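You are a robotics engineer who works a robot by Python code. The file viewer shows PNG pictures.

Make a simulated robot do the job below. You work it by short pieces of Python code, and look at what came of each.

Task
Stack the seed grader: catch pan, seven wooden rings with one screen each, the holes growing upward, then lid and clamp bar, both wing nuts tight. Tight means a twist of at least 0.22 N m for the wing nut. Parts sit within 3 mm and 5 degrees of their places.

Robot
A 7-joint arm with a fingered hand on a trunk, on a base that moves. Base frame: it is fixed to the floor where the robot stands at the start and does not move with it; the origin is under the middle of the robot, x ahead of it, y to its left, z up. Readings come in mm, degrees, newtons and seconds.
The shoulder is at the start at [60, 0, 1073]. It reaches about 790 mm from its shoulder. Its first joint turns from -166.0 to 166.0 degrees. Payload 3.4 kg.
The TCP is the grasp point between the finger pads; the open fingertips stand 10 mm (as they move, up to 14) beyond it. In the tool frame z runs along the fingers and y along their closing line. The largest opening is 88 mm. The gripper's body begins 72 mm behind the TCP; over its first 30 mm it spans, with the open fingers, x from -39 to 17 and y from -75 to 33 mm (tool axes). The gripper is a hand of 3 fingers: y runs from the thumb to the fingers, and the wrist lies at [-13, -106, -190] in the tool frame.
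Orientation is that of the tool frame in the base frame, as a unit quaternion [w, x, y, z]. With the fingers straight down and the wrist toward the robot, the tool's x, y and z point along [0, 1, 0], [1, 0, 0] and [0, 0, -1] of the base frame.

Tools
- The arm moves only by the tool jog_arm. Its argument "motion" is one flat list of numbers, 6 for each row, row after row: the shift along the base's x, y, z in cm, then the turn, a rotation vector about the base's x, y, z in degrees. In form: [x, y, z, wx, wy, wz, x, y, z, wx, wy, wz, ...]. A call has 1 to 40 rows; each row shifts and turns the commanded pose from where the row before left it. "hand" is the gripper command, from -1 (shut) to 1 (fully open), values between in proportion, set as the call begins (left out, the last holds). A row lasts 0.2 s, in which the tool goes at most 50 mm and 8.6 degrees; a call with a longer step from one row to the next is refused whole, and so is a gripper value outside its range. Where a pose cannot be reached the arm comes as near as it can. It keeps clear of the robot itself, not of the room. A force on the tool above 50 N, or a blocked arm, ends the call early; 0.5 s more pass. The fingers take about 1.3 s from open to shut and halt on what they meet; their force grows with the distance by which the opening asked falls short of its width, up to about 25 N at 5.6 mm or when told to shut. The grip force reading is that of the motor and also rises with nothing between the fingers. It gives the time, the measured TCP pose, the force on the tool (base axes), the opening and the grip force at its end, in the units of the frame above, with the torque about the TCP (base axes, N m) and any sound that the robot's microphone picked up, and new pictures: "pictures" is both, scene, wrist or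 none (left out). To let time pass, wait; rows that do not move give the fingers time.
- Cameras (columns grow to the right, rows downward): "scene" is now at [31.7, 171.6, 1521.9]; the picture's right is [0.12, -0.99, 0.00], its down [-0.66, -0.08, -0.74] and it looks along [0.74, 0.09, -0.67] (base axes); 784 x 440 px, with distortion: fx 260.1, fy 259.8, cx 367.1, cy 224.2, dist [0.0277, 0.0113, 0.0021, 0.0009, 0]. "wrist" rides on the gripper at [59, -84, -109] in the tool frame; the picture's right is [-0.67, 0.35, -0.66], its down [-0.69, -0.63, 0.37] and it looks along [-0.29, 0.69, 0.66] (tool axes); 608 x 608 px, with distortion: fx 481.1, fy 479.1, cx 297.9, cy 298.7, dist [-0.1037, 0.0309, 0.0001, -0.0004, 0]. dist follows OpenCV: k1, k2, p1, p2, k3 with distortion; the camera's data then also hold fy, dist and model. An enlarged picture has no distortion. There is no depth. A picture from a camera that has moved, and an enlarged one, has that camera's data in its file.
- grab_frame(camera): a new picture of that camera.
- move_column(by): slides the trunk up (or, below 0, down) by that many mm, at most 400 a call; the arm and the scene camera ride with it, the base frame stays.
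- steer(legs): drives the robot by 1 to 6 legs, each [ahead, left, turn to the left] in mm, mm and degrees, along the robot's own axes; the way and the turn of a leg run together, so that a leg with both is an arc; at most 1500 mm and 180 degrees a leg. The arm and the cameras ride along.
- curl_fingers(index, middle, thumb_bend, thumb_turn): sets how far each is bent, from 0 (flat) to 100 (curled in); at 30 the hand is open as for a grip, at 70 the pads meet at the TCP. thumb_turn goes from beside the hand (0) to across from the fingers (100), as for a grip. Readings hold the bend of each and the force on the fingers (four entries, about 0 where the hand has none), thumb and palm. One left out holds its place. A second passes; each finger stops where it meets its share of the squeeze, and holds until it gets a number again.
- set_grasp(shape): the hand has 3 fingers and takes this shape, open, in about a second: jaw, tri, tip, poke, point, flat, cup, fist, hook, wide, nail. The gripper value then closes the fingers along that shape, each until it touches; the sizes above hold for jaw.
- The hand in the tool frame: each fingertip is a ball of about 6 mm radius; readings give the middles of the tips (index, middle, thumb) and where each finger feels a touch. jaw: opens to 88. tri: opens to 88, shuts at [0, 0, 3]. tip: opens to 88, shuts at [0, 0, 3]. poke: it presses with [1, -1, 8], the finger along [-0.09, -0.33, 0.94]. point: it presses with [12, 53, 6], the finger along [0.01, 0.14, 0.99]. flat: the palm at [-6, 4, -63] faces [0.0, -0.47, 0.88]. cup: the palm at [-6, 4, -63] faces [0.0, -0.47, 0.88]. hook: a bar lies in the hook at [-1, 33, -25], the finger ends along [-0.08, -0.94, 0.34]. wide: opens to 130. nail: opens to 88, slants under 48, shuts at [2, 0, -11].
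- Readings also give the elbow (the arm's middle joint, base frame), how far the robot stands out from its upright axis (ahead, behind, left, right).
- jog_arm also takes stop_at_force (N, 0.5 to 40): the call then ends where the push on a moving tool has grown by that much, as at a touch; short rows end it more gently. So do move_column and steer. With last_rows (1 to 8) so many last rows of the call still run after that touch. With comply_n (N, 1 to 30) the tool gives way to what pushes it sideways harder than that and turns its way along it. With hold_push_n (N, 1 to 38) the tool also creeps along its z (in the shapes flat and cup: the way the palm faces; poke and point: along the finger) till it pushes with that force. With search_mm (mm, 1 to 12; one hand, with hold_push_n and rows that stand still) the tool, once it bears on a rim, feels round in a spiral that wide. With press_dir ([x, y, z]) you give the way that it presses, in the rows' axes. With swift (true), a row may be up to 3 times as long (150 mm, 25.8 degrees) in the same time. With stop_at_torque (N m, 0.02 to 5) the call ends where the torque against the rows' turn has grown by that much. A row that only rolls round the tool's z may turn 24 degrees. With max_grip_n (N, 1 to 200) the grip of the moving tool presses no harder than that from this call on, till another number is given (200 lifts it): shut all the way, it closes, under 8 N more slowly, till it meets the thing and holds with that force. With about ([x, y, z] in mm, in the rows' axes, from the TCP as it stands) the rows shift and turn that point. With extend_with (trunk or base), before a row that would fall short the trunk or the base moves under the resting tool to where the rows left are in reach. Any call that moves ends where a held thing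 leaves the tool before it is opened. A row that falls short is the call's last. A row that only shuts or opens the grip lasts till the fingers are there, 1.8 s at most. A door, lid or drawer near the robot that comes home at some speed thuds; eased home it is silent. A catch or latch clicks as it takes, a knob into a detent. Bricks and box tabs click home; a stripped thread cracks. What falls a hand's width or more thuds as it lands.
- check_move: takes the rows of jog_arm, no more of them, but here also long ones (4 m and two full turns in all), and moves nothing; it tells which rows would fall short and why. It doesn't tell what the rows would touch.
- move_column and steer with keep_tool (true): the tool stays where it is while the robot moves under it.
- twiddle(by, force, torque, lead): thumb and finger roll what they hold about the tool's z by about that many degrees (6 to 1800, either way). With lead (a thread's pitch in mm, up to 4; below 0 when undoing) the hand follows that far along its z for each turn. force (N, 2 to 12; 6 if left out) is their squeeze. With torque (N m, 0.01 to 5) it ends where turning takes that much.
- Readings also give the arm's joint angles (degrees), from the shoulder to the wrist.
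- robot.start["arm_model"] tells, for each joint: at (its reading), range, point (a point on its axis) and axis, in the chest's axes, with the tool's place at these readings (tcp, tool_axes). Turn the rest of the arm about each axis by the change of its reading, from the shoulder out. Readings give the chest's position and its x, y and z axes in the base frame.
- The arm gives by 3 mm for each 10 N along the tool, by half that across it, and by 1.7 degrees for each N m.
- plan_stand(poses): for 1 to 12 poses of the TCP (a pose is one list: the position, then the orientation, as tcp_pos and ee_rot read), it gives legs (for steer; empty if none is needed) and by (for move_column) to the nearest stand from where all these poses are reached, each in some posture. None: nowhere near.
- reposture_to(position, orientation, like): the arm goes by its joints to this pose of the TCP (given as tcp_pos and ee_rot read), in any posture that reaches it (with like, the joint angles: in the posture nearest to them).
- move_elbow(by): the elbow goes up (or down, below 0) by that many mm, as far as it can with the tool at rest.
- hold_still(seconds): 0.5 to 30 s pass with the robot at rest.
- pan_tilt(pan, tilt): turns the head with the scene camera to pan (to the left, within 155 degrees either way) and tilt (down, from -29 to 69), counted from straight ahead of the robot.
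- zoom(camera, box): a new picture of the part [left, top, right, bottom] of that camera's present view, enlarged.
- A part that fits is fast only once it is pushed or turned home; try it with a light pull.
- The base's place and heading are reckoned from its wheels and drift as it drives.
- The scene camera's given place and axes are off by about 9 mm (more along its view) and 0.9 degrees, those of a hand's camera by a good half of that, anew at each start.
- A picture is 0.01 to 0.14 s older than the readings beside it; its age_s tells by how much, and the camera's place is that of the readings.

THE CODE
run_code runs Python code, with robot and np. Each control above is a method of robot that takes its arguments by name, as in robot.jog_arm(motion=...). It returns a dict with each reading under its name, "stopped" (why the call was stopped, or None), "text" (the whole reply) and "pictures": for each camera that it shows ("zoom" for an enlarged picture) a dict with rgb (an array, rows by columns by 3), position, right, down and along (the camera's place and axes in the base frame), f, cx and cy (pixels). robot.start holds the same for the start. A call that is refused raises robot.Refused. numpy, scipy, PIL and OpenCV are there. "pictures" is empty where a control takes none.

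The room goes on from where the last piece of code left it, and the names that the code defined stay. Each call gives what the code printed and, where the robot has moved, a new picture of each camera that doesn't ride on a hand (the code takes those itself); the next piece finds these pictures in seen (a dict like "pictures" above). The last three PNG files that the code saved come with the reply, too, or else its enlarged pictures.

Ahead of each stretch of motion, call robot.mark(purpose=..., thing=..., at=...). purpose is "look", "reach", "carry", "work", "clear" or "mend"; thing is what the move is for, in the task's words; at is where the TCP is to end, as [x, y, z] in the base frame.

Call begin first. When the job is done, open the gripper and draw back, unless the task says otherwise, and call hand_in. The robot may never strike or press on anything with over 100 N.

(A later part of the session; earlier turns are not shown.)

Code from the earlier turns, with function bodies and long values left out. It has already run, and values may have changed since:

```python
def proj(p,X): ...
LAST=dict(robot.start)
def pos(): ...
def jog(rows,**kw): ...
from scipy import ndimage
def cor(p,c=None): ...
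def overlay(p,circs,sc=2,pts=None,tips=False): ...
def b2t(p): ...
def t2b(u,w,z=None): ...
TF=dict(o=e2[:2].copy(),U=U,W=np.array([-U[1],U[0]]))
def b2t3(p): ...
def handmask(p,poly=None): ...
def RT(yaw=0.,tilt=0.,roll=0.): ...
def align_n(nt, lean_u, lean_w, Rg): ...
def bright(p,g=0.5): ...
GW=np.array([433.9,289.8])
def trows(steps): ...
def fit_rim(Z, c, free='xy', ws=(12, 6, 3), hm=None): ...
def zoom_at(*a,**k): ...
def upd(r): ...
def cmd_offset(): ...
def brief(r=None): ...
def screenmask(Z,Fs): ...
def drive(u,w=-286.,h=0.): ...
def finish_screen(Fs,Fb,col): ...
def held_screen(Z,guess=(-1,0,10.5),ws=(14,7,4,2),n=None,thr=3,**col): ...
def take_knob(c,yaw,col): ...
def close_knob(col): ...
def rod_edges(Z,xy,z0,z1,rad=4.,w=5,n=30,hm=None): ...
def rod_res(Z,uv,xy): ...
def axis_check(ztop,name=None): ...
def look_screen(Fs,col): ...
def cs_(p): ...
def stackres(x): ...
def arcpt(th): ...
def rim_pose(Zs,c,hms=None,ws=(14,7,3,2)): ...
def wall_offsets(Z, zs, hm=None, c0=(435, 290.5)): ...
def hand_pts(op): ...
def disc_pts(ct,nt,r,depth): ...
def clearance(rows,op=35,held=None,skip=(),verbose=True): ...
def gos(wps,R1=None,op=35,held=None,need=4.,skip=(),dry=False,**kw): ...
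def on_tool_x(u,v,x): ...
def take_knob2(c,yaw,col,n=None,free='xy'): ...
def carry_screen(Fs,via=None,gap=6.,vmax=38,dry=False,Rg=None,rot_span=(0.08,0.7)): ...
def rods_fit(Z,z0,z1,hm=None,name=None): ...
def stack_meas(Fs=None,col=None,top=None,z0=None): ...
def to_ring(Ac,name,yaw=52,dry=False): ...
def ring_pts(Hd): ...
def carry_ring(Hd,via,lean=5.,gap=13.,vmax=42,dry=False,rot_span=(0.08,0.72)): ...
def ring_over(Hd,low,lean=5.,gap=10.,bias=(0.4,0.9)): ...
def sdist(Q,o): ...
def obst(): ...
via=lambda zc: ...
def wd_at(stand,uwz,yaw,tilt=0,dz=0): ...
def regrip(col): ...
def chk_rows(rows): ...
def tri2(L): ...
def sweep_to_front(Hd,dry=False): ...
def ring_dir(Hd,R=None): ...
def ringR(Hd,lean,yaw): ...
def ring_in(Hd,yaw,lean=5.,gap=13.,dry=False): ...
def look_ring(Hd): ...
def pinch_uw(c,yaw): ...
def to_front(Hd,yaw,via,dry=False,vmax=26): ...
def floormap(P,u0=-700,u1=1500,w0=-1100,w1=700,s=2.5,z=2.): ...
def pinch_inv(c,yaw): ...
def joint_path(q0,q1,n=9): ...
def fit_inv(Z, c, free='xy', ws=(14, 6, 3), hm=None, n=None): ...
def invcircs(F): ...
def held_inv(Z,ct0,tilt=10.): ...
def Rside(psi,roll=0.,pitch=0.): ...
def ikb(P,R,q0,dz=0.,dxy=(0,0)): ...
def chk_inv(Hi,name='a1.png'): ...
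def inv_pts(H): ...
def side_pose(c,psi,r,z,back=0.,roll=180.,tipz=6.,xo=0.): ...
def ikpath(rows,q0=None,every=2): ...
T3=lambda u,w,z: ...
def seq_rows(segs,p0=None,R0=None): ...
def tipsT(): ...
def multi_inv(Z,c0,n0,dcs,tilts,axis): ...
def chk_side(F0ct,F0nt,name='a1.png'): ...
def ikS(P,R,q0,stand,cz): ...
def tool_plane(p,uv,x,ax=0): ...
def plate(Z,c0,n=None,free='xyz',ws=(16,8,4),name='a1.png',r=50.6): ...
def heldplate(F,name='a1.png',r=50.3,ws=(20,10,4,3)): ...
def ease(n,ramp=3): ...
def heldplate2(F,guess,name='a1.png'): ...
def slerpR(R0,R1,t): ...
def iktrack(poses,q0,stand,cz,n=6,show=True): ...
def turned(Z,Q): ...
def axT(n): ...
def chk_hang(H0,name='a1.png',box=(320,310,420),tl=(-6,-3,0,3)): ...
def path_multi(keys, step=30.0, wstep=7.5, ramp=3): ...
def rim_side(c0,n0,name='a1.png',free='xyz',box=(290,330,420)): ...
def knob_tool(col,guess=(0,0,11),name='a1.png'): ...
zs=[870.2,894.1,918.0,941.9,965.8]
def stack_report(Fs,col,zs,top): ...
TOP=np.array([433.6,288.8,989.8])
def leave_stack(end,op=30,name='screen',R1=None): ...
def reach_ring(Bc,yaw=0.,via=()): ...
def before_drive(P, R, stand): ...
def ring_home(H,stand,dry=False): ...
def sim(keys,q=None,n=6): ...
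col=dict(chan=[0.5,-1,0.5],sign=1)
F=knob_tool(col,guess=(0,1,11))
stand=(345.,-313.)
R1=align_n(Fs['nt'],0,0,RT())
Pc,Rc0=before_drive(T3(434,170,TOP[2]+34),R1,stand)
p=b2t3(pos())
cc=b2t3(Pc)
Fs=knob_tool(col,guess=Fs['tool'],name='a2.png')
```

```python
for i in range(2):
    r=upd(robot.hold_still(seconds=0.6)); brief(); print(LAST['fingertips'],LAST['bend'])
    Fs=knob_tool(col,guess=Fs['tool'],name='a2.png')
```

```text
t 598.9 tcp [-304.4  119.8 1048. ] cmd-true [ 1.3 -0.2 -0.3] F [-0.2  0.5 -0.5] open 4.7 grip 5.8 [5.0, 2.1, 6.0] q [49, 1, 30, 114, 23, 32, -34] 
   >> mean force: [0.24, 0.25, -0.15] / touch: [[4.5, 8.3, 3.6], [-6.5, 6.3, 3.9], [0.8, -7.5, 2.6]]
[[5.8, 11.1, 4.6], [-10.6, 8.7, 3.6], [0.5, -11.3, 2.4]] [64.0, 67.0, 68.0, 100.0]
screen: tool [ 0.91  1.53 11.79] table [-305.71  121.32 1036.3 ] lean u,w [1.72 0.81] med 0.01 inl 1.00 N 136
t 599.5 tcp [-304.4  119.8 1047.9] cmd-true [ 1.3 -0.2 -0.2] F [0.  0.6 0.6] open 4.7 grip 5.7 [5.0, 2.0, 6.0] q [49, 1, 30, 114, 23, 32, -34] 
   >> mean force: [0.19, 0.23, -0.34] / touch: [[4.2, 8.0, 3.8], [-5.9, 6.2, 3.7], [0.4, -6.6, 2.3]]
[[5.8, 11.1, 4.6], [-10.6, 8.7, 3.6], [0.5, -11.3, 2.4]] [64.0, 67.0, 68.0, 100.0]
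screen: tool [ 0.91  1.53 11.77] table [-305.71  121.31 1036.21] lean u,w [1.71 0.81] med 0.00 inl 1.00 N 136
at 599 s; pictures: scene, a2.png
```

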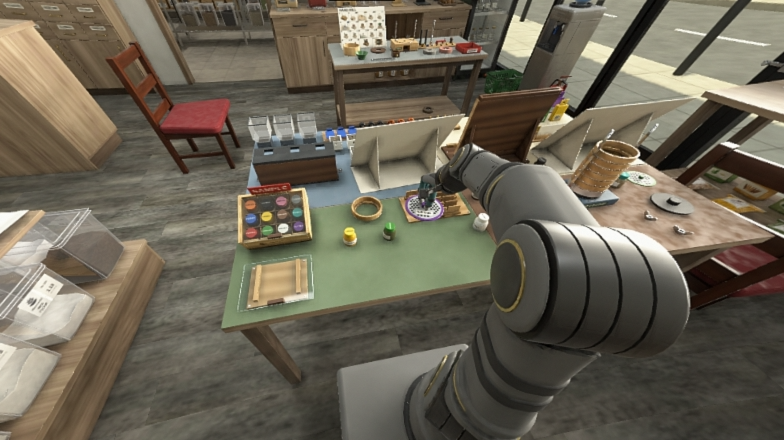

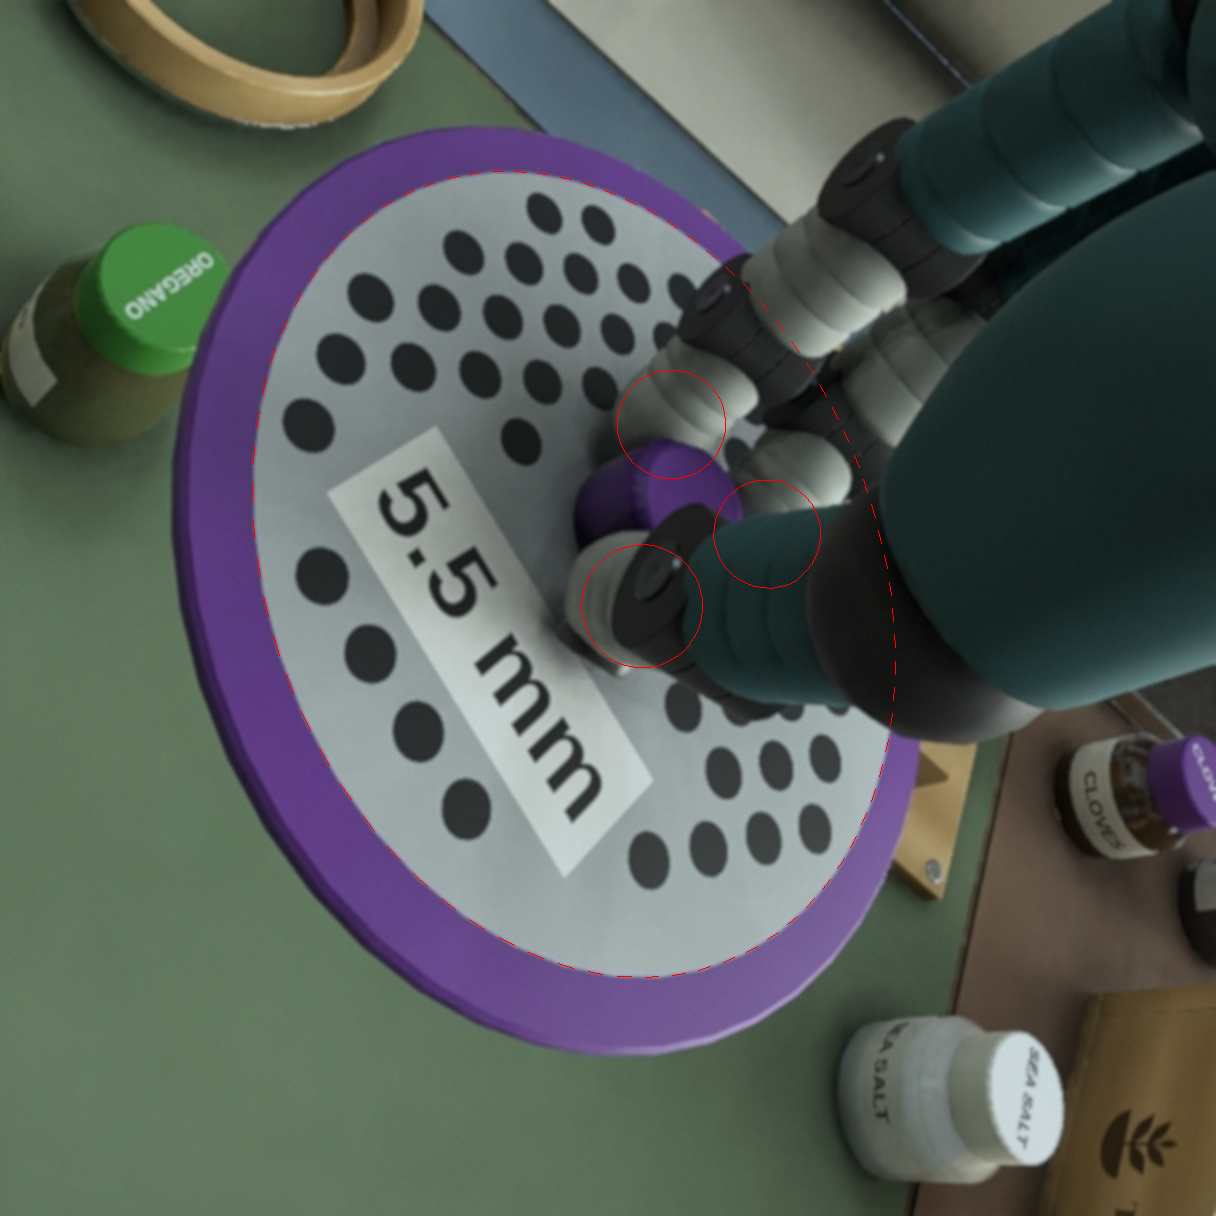

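```python
drive(*stand); print(LAST['fingertips'])
Fs=knob_tool(col,guess=Fs['tool'],name='a2.png')
```

```text
[[53.4, -742.2, 0.62]]
t 603.6 tcp [ 438.1  181.8 1048.4] cmd-true [ 1.3 -0.3 -0.1] F [-0.1 -0.6 -0.2] open 6.0 grip 8.1 [6.4, 3.5, 8.2] q [49, 1, 30, 114, 23, 32, -34] 
   >> touch: [[4.5, 7.5, 4.3], [-5.5, 6.8, 4.9], [-0.1, -6.8, 2.3]]
reloc: turn -0.59, shift at grader [17.34 -4.44] inliers 9/9 fennel(0.1,0.2) oregano(-0.1,0.0) turmeric(0.2,-0.0) salt(0.1,-0.1) k1(-0.1,-0.1) pepper(0.2,0.3) boxc(-0.2,0.0) basec(-0.2,-0.4) nut2(0.0,-0.1)
robot in table frame [ 346.97 -297.7 ] heading 1.5
[[5.8, 11.1, 4.6], [-9.4, 9.6, 3.7], [0.5, -11.3, 2.4]]
screen: tool [ 0.87  1.55 11.38] table [ 420.53  187.61 1037.1 ] lean u,w [0.86 1.63] med 0.01 inl 1.00 N 136
at 604 s; pictures: scene, a2.png
```

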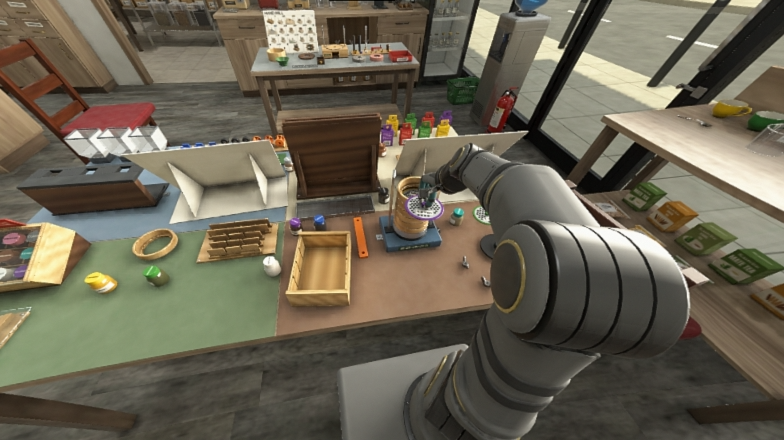

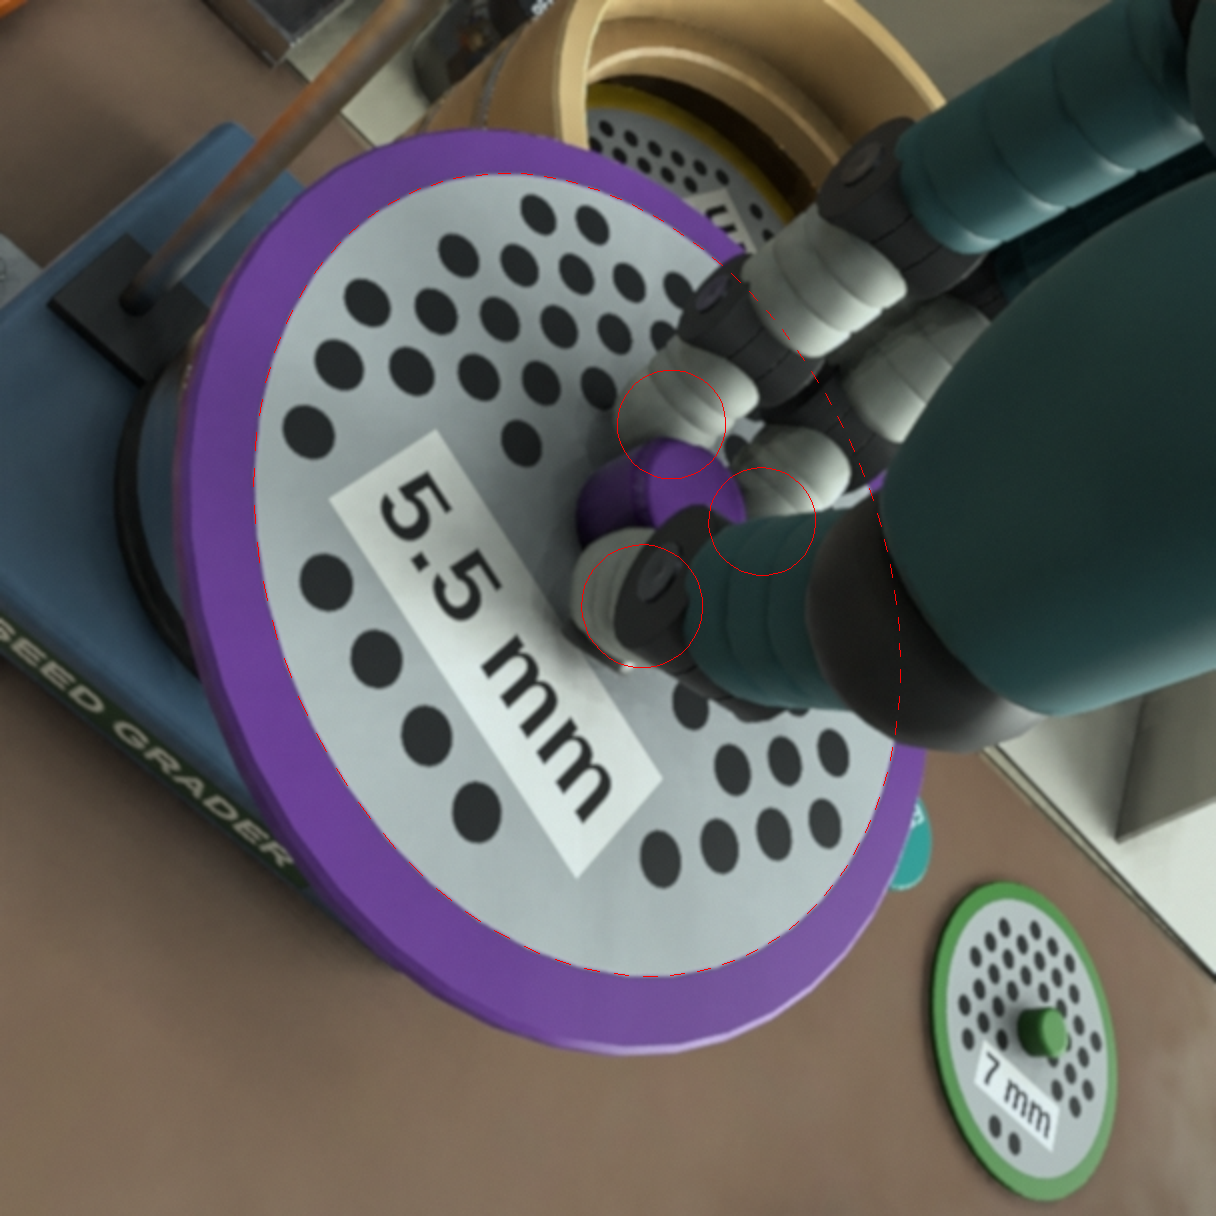

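```python
robot.mark(purpose='carry',thing='5.5 mm screen',at=[float(x) for x in T3(434,288,1007)])
carry_screen(Fs,via=lambda zc:[(432,225,zc+1)],vmax=22,rot_span=(0,0.6)); brief(); print(LAST['fingertips'])
Fs,Fb=look_screen(Fs,col); print(b2t3(Fs['c']),b2t3(Fb['c']))
```

```text
clearance (8 rows): stack 6.2 (row 7, pt 86), rodR 18.8 (row 7, pt 61), rodL 20.2 (row 7, pt 43)
t 605.7 tcp [ 435.9  289.2 1032.8] cmd-true [-0.2 -2.1  0.4] F [ 0.4 -0.1 -0.4] open 6.0 grip 8.4 [6.3, 3.7, 8.1] q [35, 24, 24, 90, 1, 30, -15] 
   >> touch: [[4.2, 7.3, 4.1], [-6.6, 7.2, 4.2], [0.0, -6.6, 2.1]]
[[5.8, 11.1, 4.6], [-9.4, 9.6, 3.7], [0.5, -11.3, 2.4]]
screen: tool [ 0.83  1.56 11.33] table [ 434.81  291.04 1021.51] lean u,w [0.24 0.1 ] med 0.00 inl 1.00 N 137
rim [ 433.43  288.87 1013.7 ] med 0.06 inl 1.00 N 56
[ 434.81  291.04 1021.51] [ 433.43  288.87 1013.7 ]
at 606 s; pictures: scene, a1.png
```

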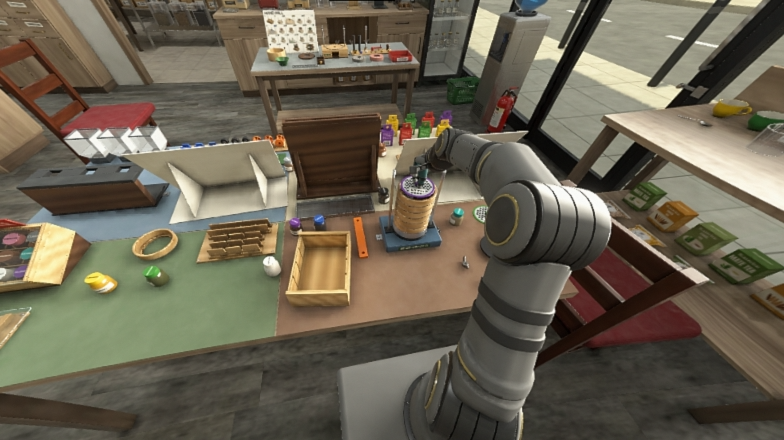

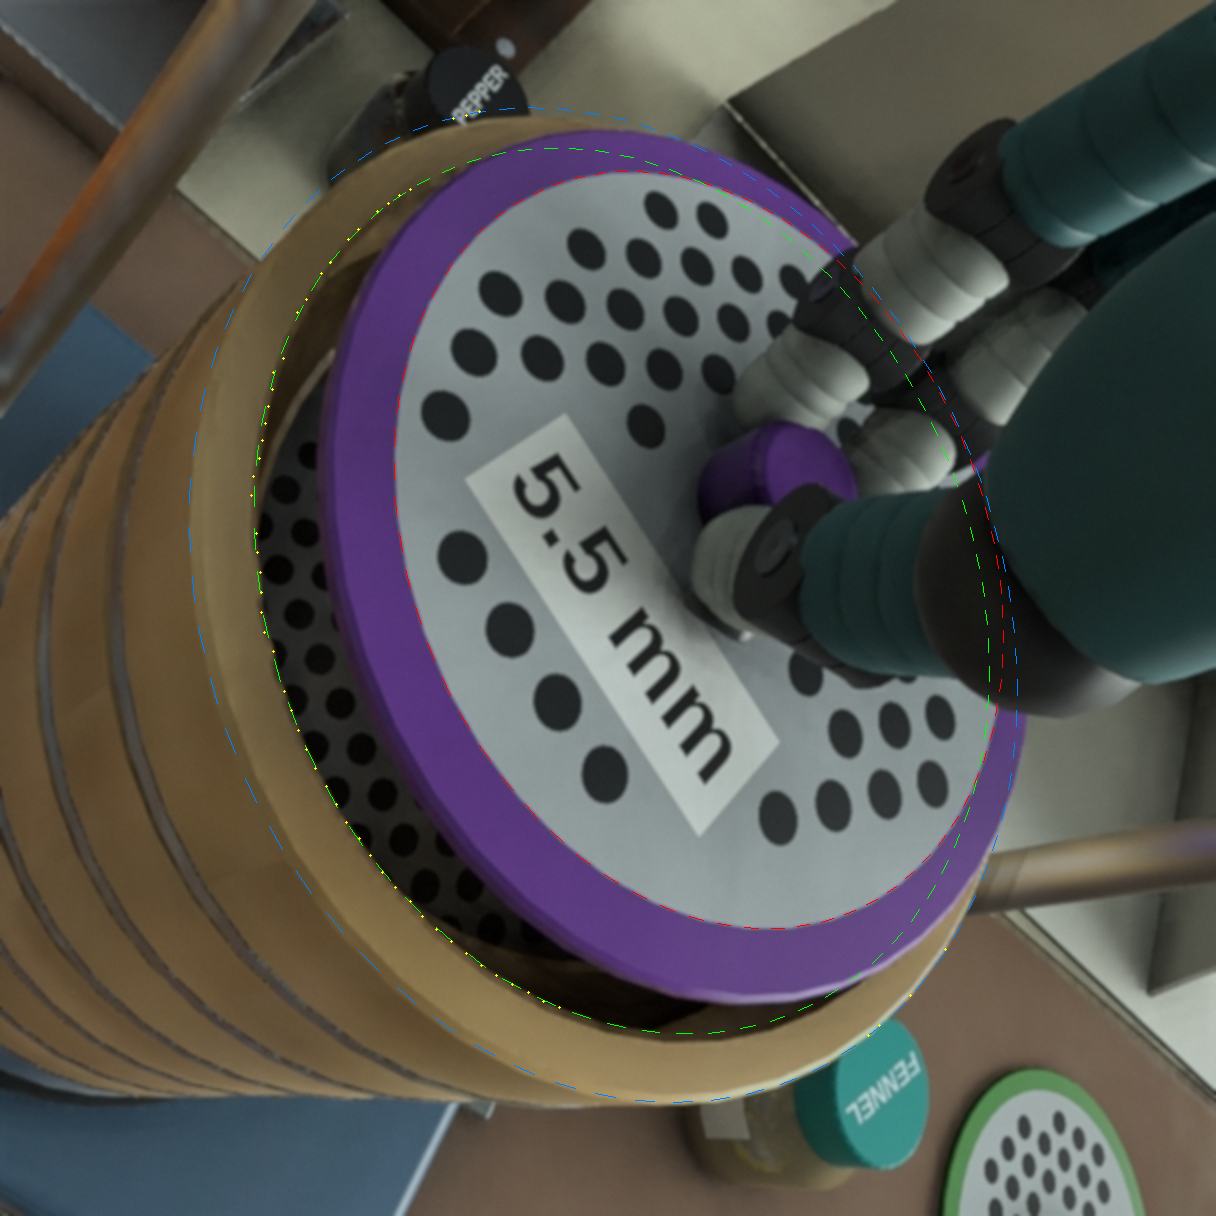

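```python
Z=zoom_at('wrist',240,400,420); hm=screenmask(Z,Fs)
for c0,ws in [(T3(434.0,288.3,1013.7),(3,2)),(T3(434.2,288.2,1013.2),(4,2))]:
    for fr in ('xy','xyz'):
        Fq=fit_rim(Z,c0,ws=ws,hm=hm,free=fr)
overlay(bright(Z,.6),[Fq,(Fq['c'],57.8)],pts=Fq['pts']).save('a1.png')
```

```text
rim [ 434.11  288.45 1013.7 ] med 0.06 inl 1.00 N 64
rim [ 434.12  288.5  1013.52] med 0.06 inl 1.00 N 63
rim [ 434.14  288.57 1013.2 ] med 0.07 inl 1.00 N 60
rim [ 434.1   288.52 1013.34] med 0.07 inl 1.00 N 64
at 606 s; pictures: a1.png
```

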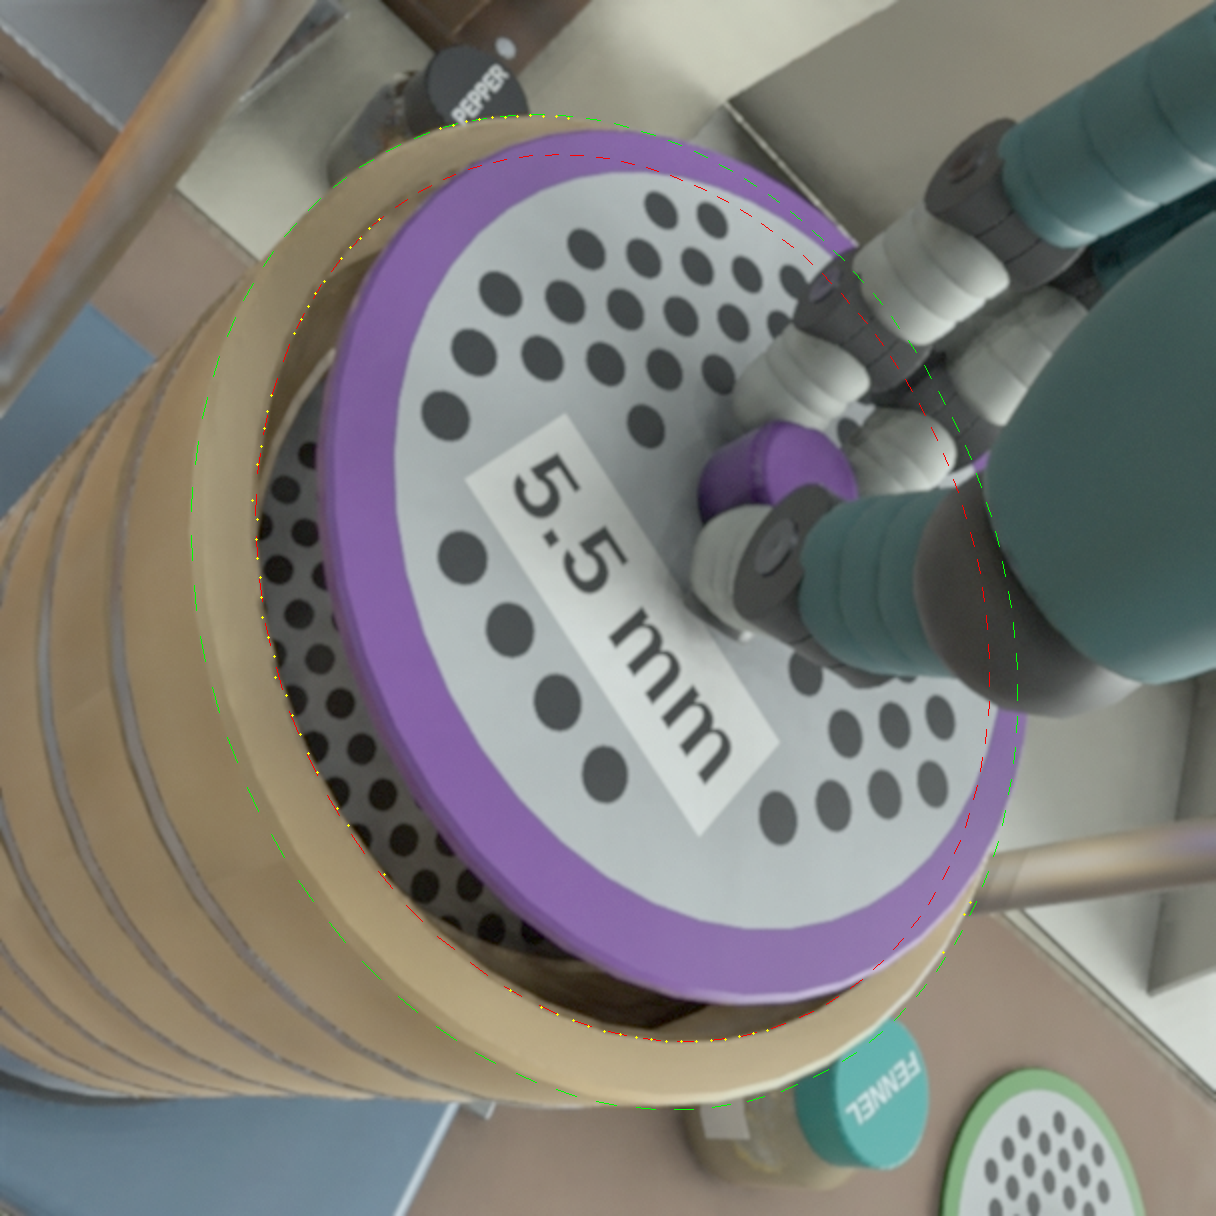

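```python
Fb=Fq
Fs,Fb=finish_screen(Fs,Fb,col)
Fs,Fb,ax=stack_report(Fs,col,zs,TOP); print(ax)
```

```text
t 608.9 tcp [ 437.5  285.7 1005.5] cmd-true [-2.4  0.1  1.2] F [0.5 0.6 0.8] open 6.5 grip 7.8 [6.2, 3.9, 8.9] q [35, 25, 24, 94, 1, 26, -15] | stopped
   >> touch: [[4.2, 8.8, 3.7], [-5.6, 6.8, 4.1], [-0.1, -7.4, 3.1]] / stopped in row 13
expected z 1006.6
screen: tool [ 0.67  1.68 11.2 ] table [436.59 287.74 994.37] lean u,w [-0.15  0.11] med 0.01 inl 1.00 N 88
rim [ 436.64  287.62 1013.34] med 0.07 inl 1.00 N 70
below the rim by 19.0
screen: tool [ 0.74  1.62 11.03] table [436.52 287.67 994.54] lean u,w [-0.08  0.18] med 0.01 inl 1.00 N 87
axis by rods [436.24 290.06] N [30, 2] med 0.22
screen off axis [ 0.3 -2.4] rim [ 1.1 -2.2] bands [[-0.1, -1.2], [-1.5, -1.1], [-1.6, -0.9], [-1.8, -0.7], [-2.7, -0.6], [-2.8, -0.6]]
[436.24 290.06]
at 609 s; pictures: scene, a2.png, a1.png
```

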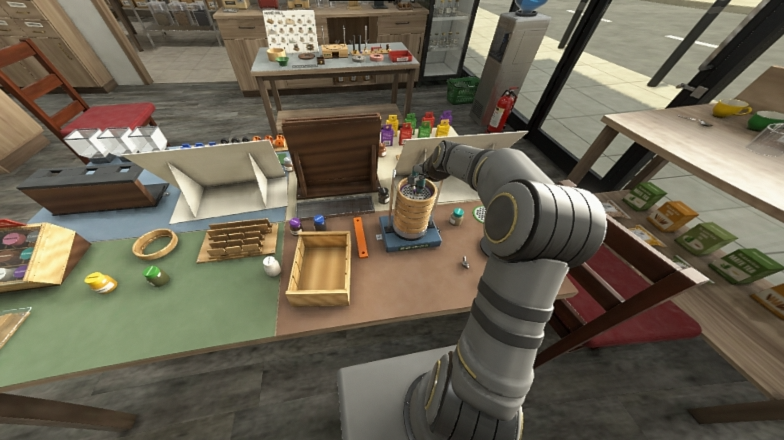

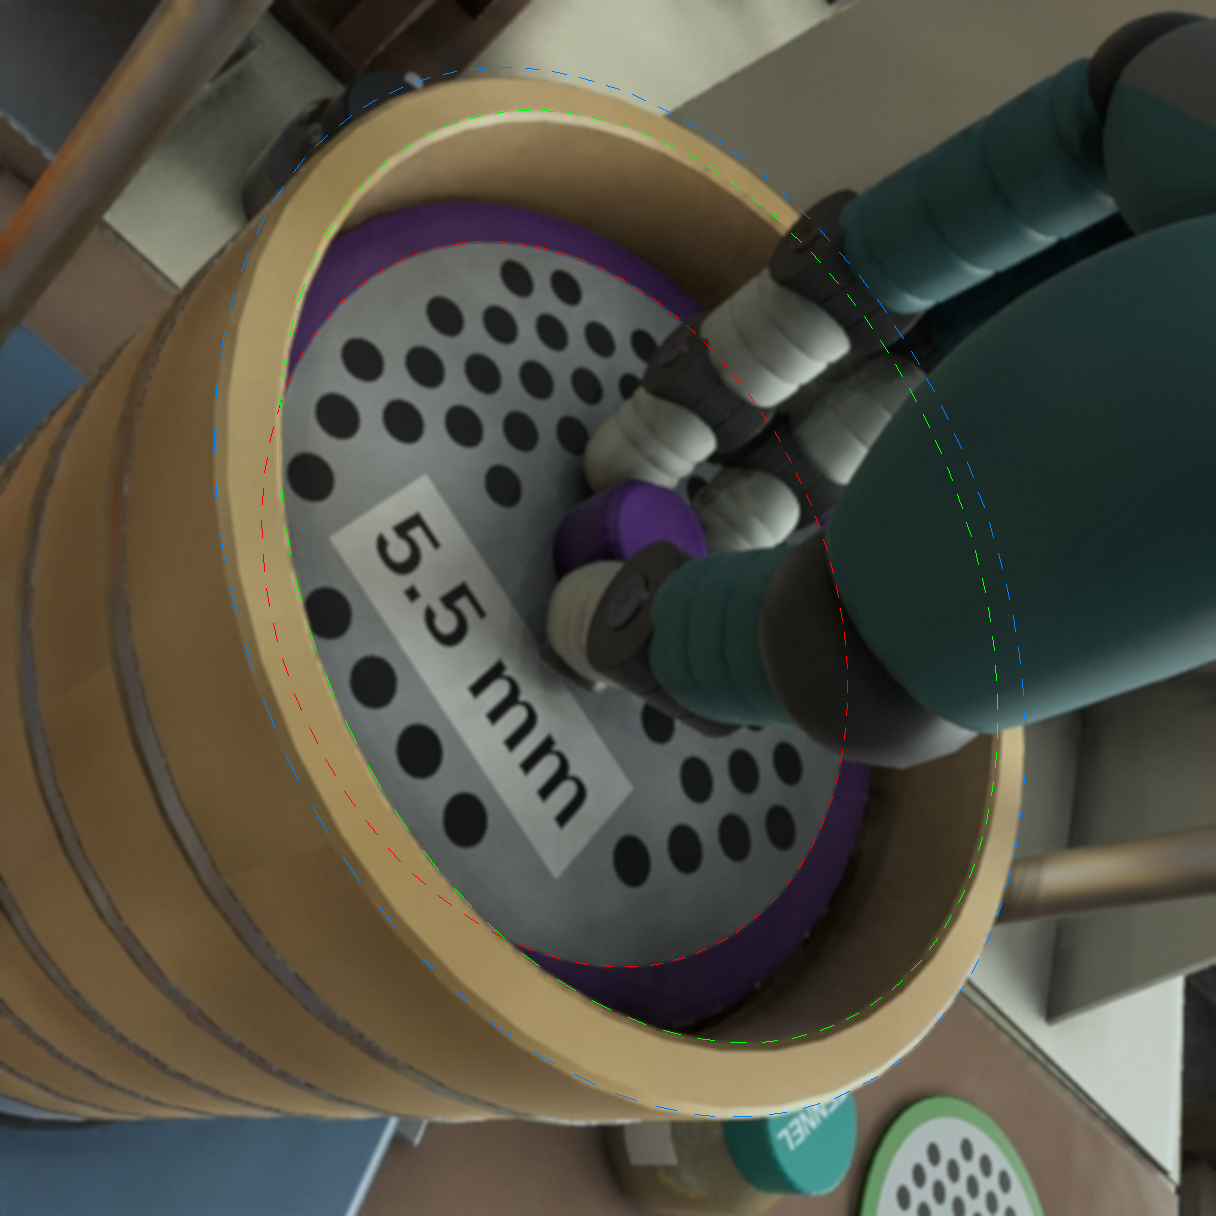

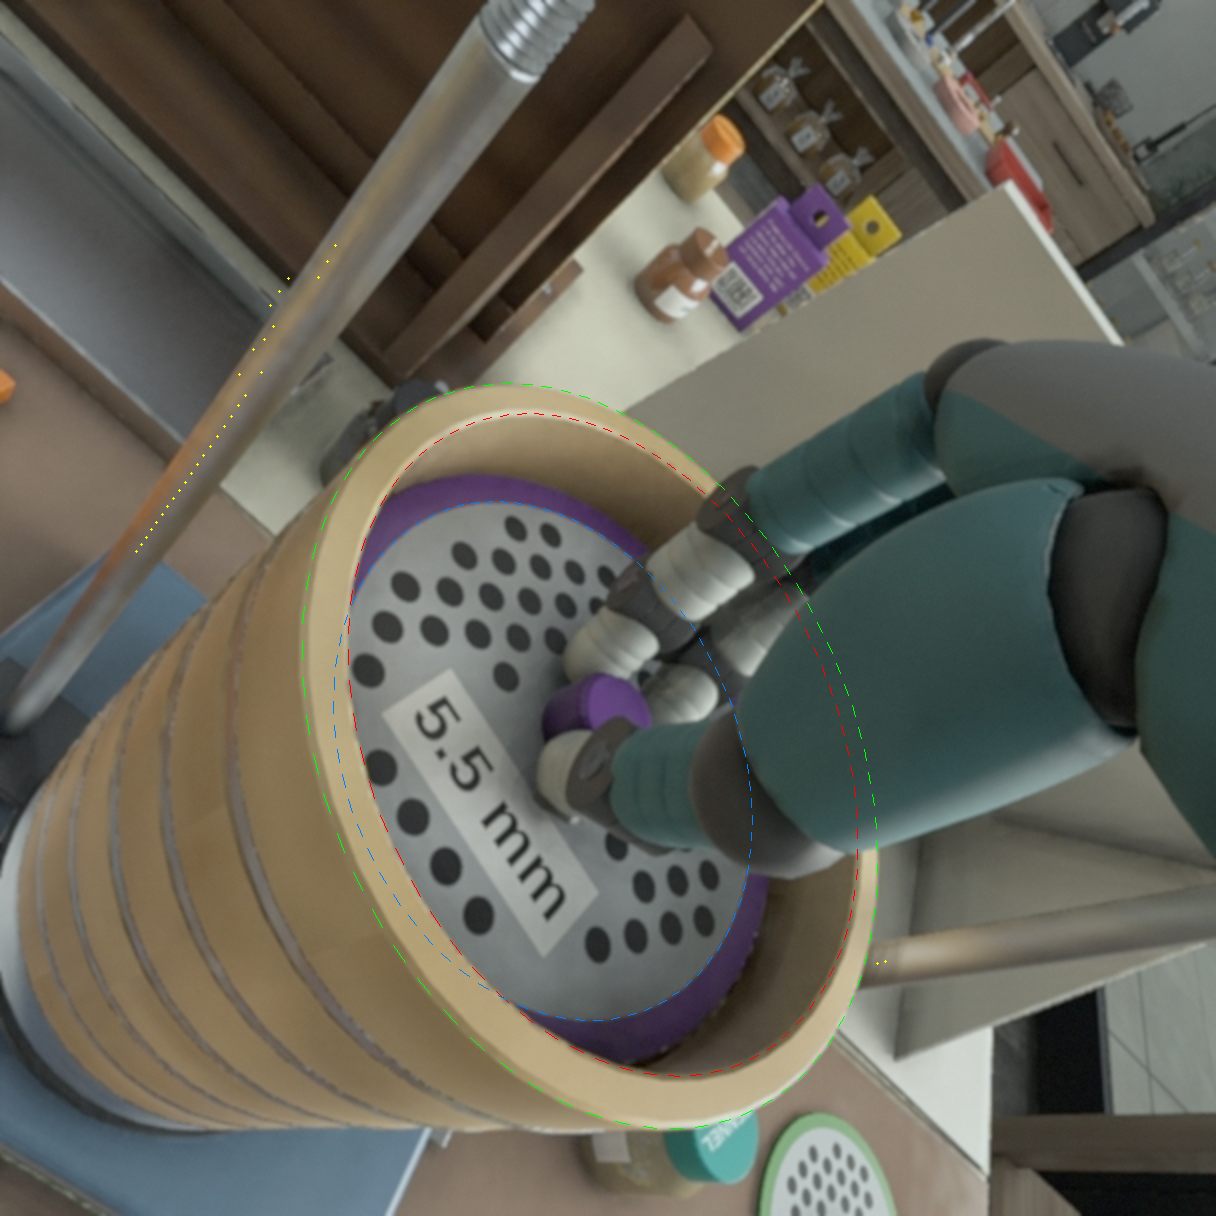

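```python
def rod_profile(Z,xy,z0,z1,hm=None,span=11.,n=40):
    pc=cor(Z); im=np.asarray(Z['rgb']).astype(np.float32); H,W=im.shape[:2]
    d=np.asarray(xy)[:2]-pc['position'][:2]; d/=np.linalg.norm(d); t=np.array([-d[1],d[0],0]); s=np.arange(-span,span+.01,0.05); G_=[]
    for z in np.linspace(z0,z1,n):
        uv=proj(pc,np.r_[xy[:2],z]+np.outer(s,t))
        ok=(uv[:,0]>1)&(uv[:,0]<W-2)&(uv[:,1]>1)&(uv[:,1]<H-2)
        if hm is not None: ok[ok]&=~hm[uv[ok,1].astype(int),uv[ok,0].astype(int)]
        prof=np.stack([ndimage.map_coordinates(im[...,c],[uv[:,1],uv[:,0]],order=1,mode='nearest') for c in range(3)],1)
        g=np.sqrt(np.linalg.norm(ndimage.gaussian_filter1d(prof,3,axis=0,order=1),axis=1)); g[~ok]=np.nan; G_.append(g)
    G_=np.array(G_); g=np.nan_to_num(np.nanmean(G_,0)); return s,g,t
def rods_fit2(Z,z0,z1,hm=None,guess=None,verbose=True):
    guess=GW if guess is None else guess; A=[];b=[];lines=[]
    for sg in (-1,1):
        xy=t2b(guess[0]+74.1*sg,guess[1]); s,g,t=rod_profile(Z,xy,z0[sg>0],z1[sg>0],hm); best=(0,)
        for k in range(148,172):
            sc=g[:-k]*g[k:]; i=sc.argmax()
            if sc[i]>best[0]: best=(sc[i],(s[i]+s[i+k])/2,k*0.05)
        A.append([t[:2]@TF['U'],t[:2]@TF['W']]); b.append(best[1])
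        if verbose: print(' rod',sg,'offset %.2f width %.2f'%best[1:],'dir',np.round(A[-1],2))
        for e in (-.5,.5): lines+=[proj(cor(Z),np.r_[xy[:2],z]+t*(best[1]+e*best[2]))[0] for z in np.linspace(z0[sg>0],z1[sg>0],25)]
    ax=guess+np.linalg.solve(A,b); print('axis by rods',ax); return ax,np.array(lines)
Z=zoom_at('wrist',303,303,604); hm=handmask(Z)
ax,pts=rods_fit2(Z,(TOP[2]-60,TOP[2]-5),(TOP[2]+40,TOP[2]+45),hm)
Fs=held_screen(Z,Fs['tool'],ws=(8,4,2),**col); dz=Fs['c'][2]+18-TOP[2]
Fb=fit_rim(Z,t2b(437.2,287.8,TOP[2]+dz),ws=(4,3,2),hm=hm,free='xyz')
Z2=zoom_at('wrist',150,440,320); Ww=wall_offsets(Z2,[z+dz for z in zs],screenmask(Z2,Fs),c0=ax)
print('screen',(b2t(Fs['c'])-ax).round(1),'rim',(b2t(Fb['c'])-ax).round(1),'bands',[(b2t(w['c'])-ax).round(1).tolist() for w in Ww])
overlay(bright(Z,.7),[Fb,(Fb['c'],57.8),Fs],pts=pts).save('a1.png')
overlay(bright(Z2,.6),Ww).save('a2.png')
```

```text
rod -1 offset -2.82 width 8.05 dir [-0.97 -0.23]
code281:10: RuntimeWarning: Mean of empty slice
  G_=np.array(G_); g=np.nan_to_num(np.nanmean(G_,0)); return s,g,t
 rod 1 offset -1.10 width 7.60 dir [-0.6  0.8]
axis by rods [436.64 290.5 ]
screen: tool [ 0.74  1.61 11.07] table [436.52 287.66 994.5 ] lean u,w [-0.13  0.1 ] med 0.00 inl 1.00 N 87
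rim [ 437.34  287.75 1012.64] med 0.06 inl 1.00 N 114
  ring foot z 869 [436.09 288.92] N 62 med 0.05
  ring foot z 893 [437.59 291.4 ] N 7 med 0.10
  ring foot z 917 [439.18 291.92] N 7 med 0.18
  ring foot z 941 [435.78 289.93] N 17 med 0.11
  ring foot z 965 [436.88 288.7 ] N 37 med 0.03
  ring foot z 989 [437.55 288.77] N 16 med 0.04
screen [-0.1 -2.8] rim [ 0.7 -2.7] bands [[-0.5, -1.6], [1.0, 0.9], [2.5, 1.4], [-0.9, -0.6], [0.2, -1.8], [0.9, -1.7]]
at 609 s; pictures: a1.png, a2.png
```

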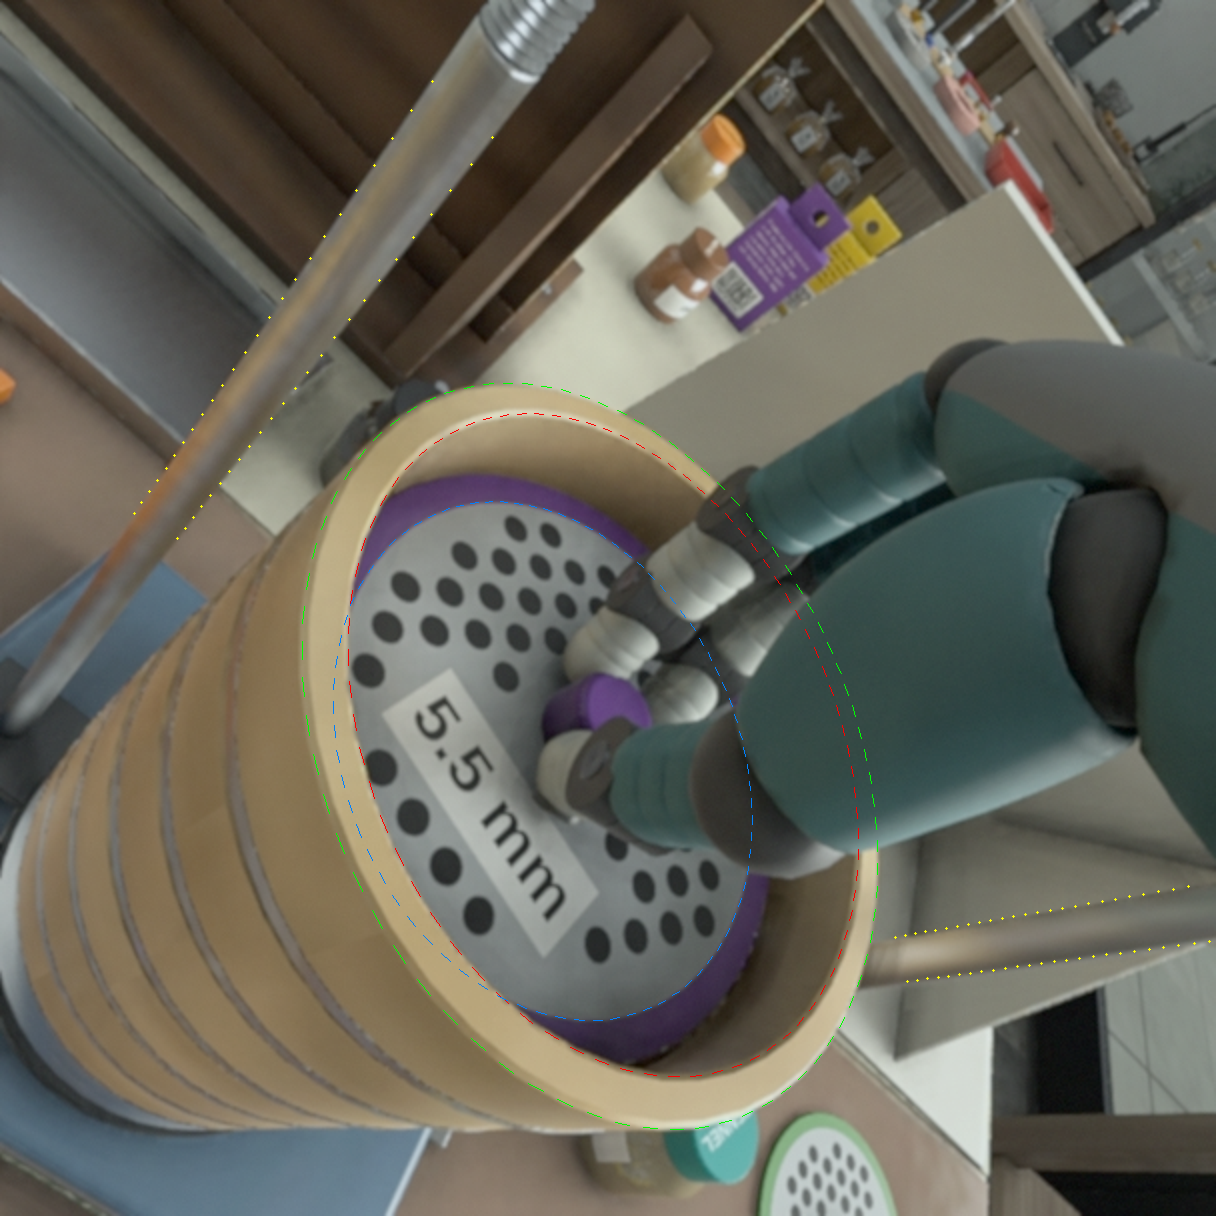

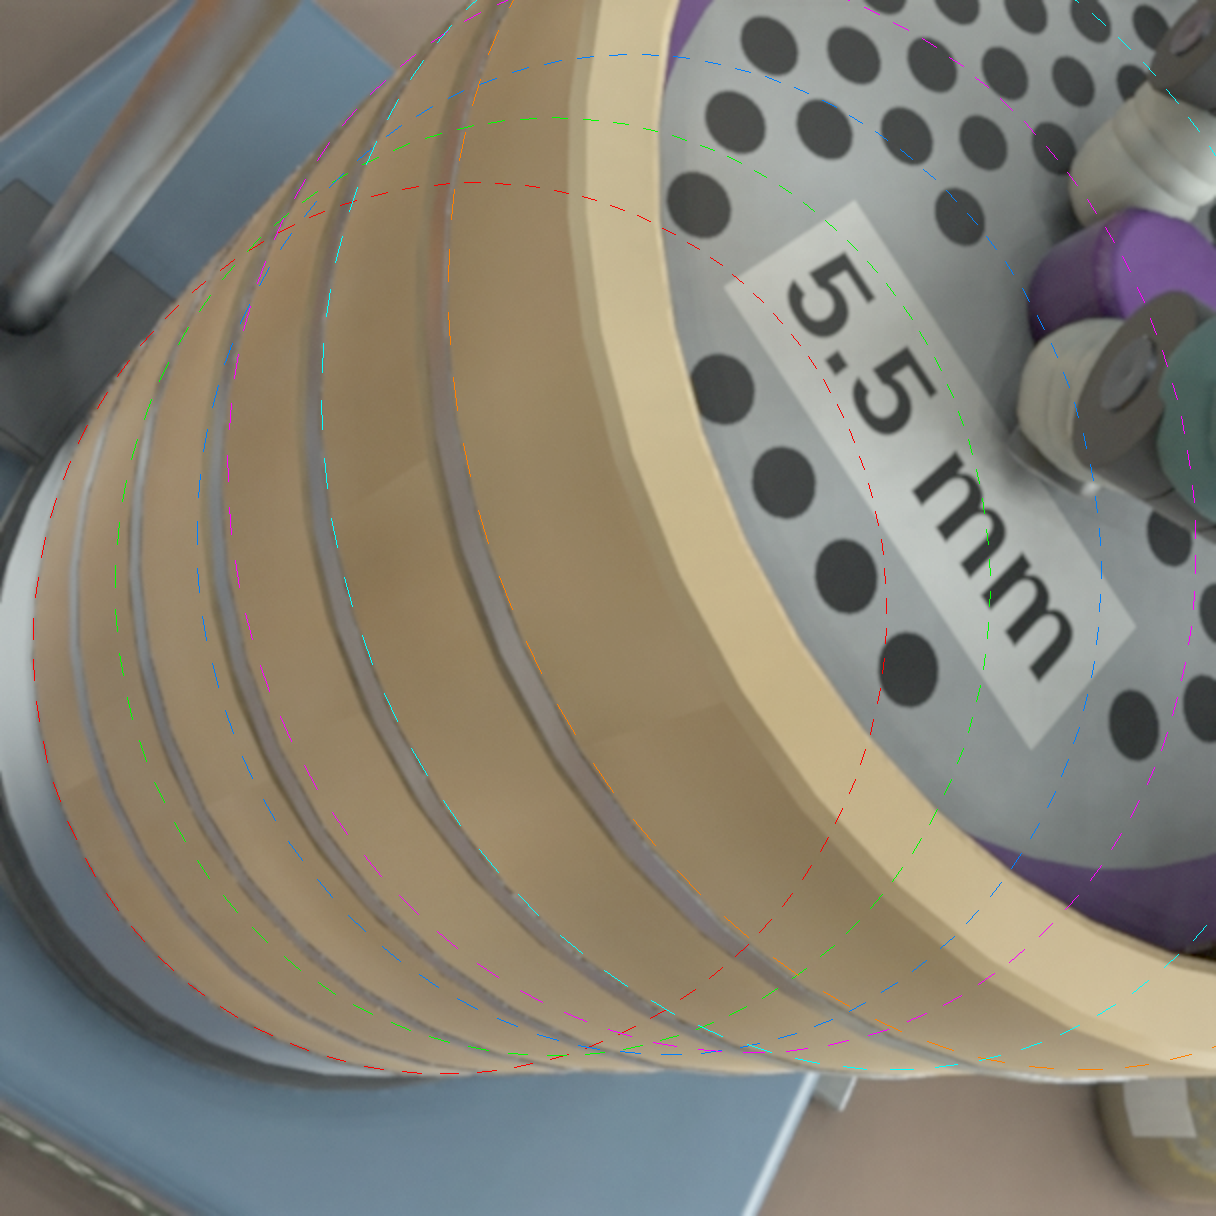

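```python
def band_fit(Z,z,c0,hm=None,rng=4.,r=58.1,dzs=(3.1,),signs=(1,)):
    pc=cs_(Z); im=np.asarray(pc['rgb']).astype(np.float32); ch=ndimage.gaussian_filter((im[...,0]-im[...,2])/(im.sum(2)+30),1.2); H,W=ch.shape
    d=t2b(*c0)[:2]-pc['position'][:2]; a=np.arctan2(d[1],d[0]); th=a+np.pi+np.radians(np.linspace(-58,58,90))
    def score(du,dw):
        c=t2b(c0[0]+du,c0[1]+dw,z); X=c+np.c_[r*np.cos(th),r*np.sin(th),0*th]; s=0
        for dz_,sg in zip(dzs,signs):
            A=proj(pc,X+[0,0,dz_+0.8]); B=proj(pc,X+[0,0,dz_-0.8]); ok=(np.minimum(A,B).min(1)>1)&(np.maximum(A,B)[:,0]<W-2)&(np.maximum(A,B)[:,1]<H-2)
            v=ndimage.map_coordinates(ch,[A[:,1],A[:,0]],order=1)-ndimage.map_coordinates(ch,[B[:,1],B[:,0]],order=1); s+=(sg*v)[ok].sum()
        return s
    best=max((score(du,dw),du,dw) for du in np.arange(-rng,rng+.1,.4) for dw in np.arange(-rng,rng+.1,.4))
    best=max((score(du,dw),du,dw) for du in best[1]+np.arange(-.4,.41,.1) for dw in best[2]+np.arange(-.4,.41,.1))
    return dict(c=t2b(c0[0]+best[1],c0[1]+best[2],z+3.1),r=r,s=best[0])
Z2=zoom_at('wrist',140,440,330)
Ww=[band_fit(Z2,z+dz,ax) for z in zs]
for z,w_ in zip(zs,Ww): print(z,(b2t(w_['c'])-ax).round(1),round(w_['s'],2))
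overlay(bright(Z2,.6),Ww).save('a2.png')
```

```text
870.2 [-0.5 -1.6] 4.03
894.1 [-1.1 -1.9] 3.29
918.0 [-1.  -1.9] 3.78
941.9 [-0.3 -1.9] 4.71
965.8 [ 0.3 -1.9] 5.71
989.8 [ 1.2 -2. ] 6.28
at 609 s; pictures: a2.png
```

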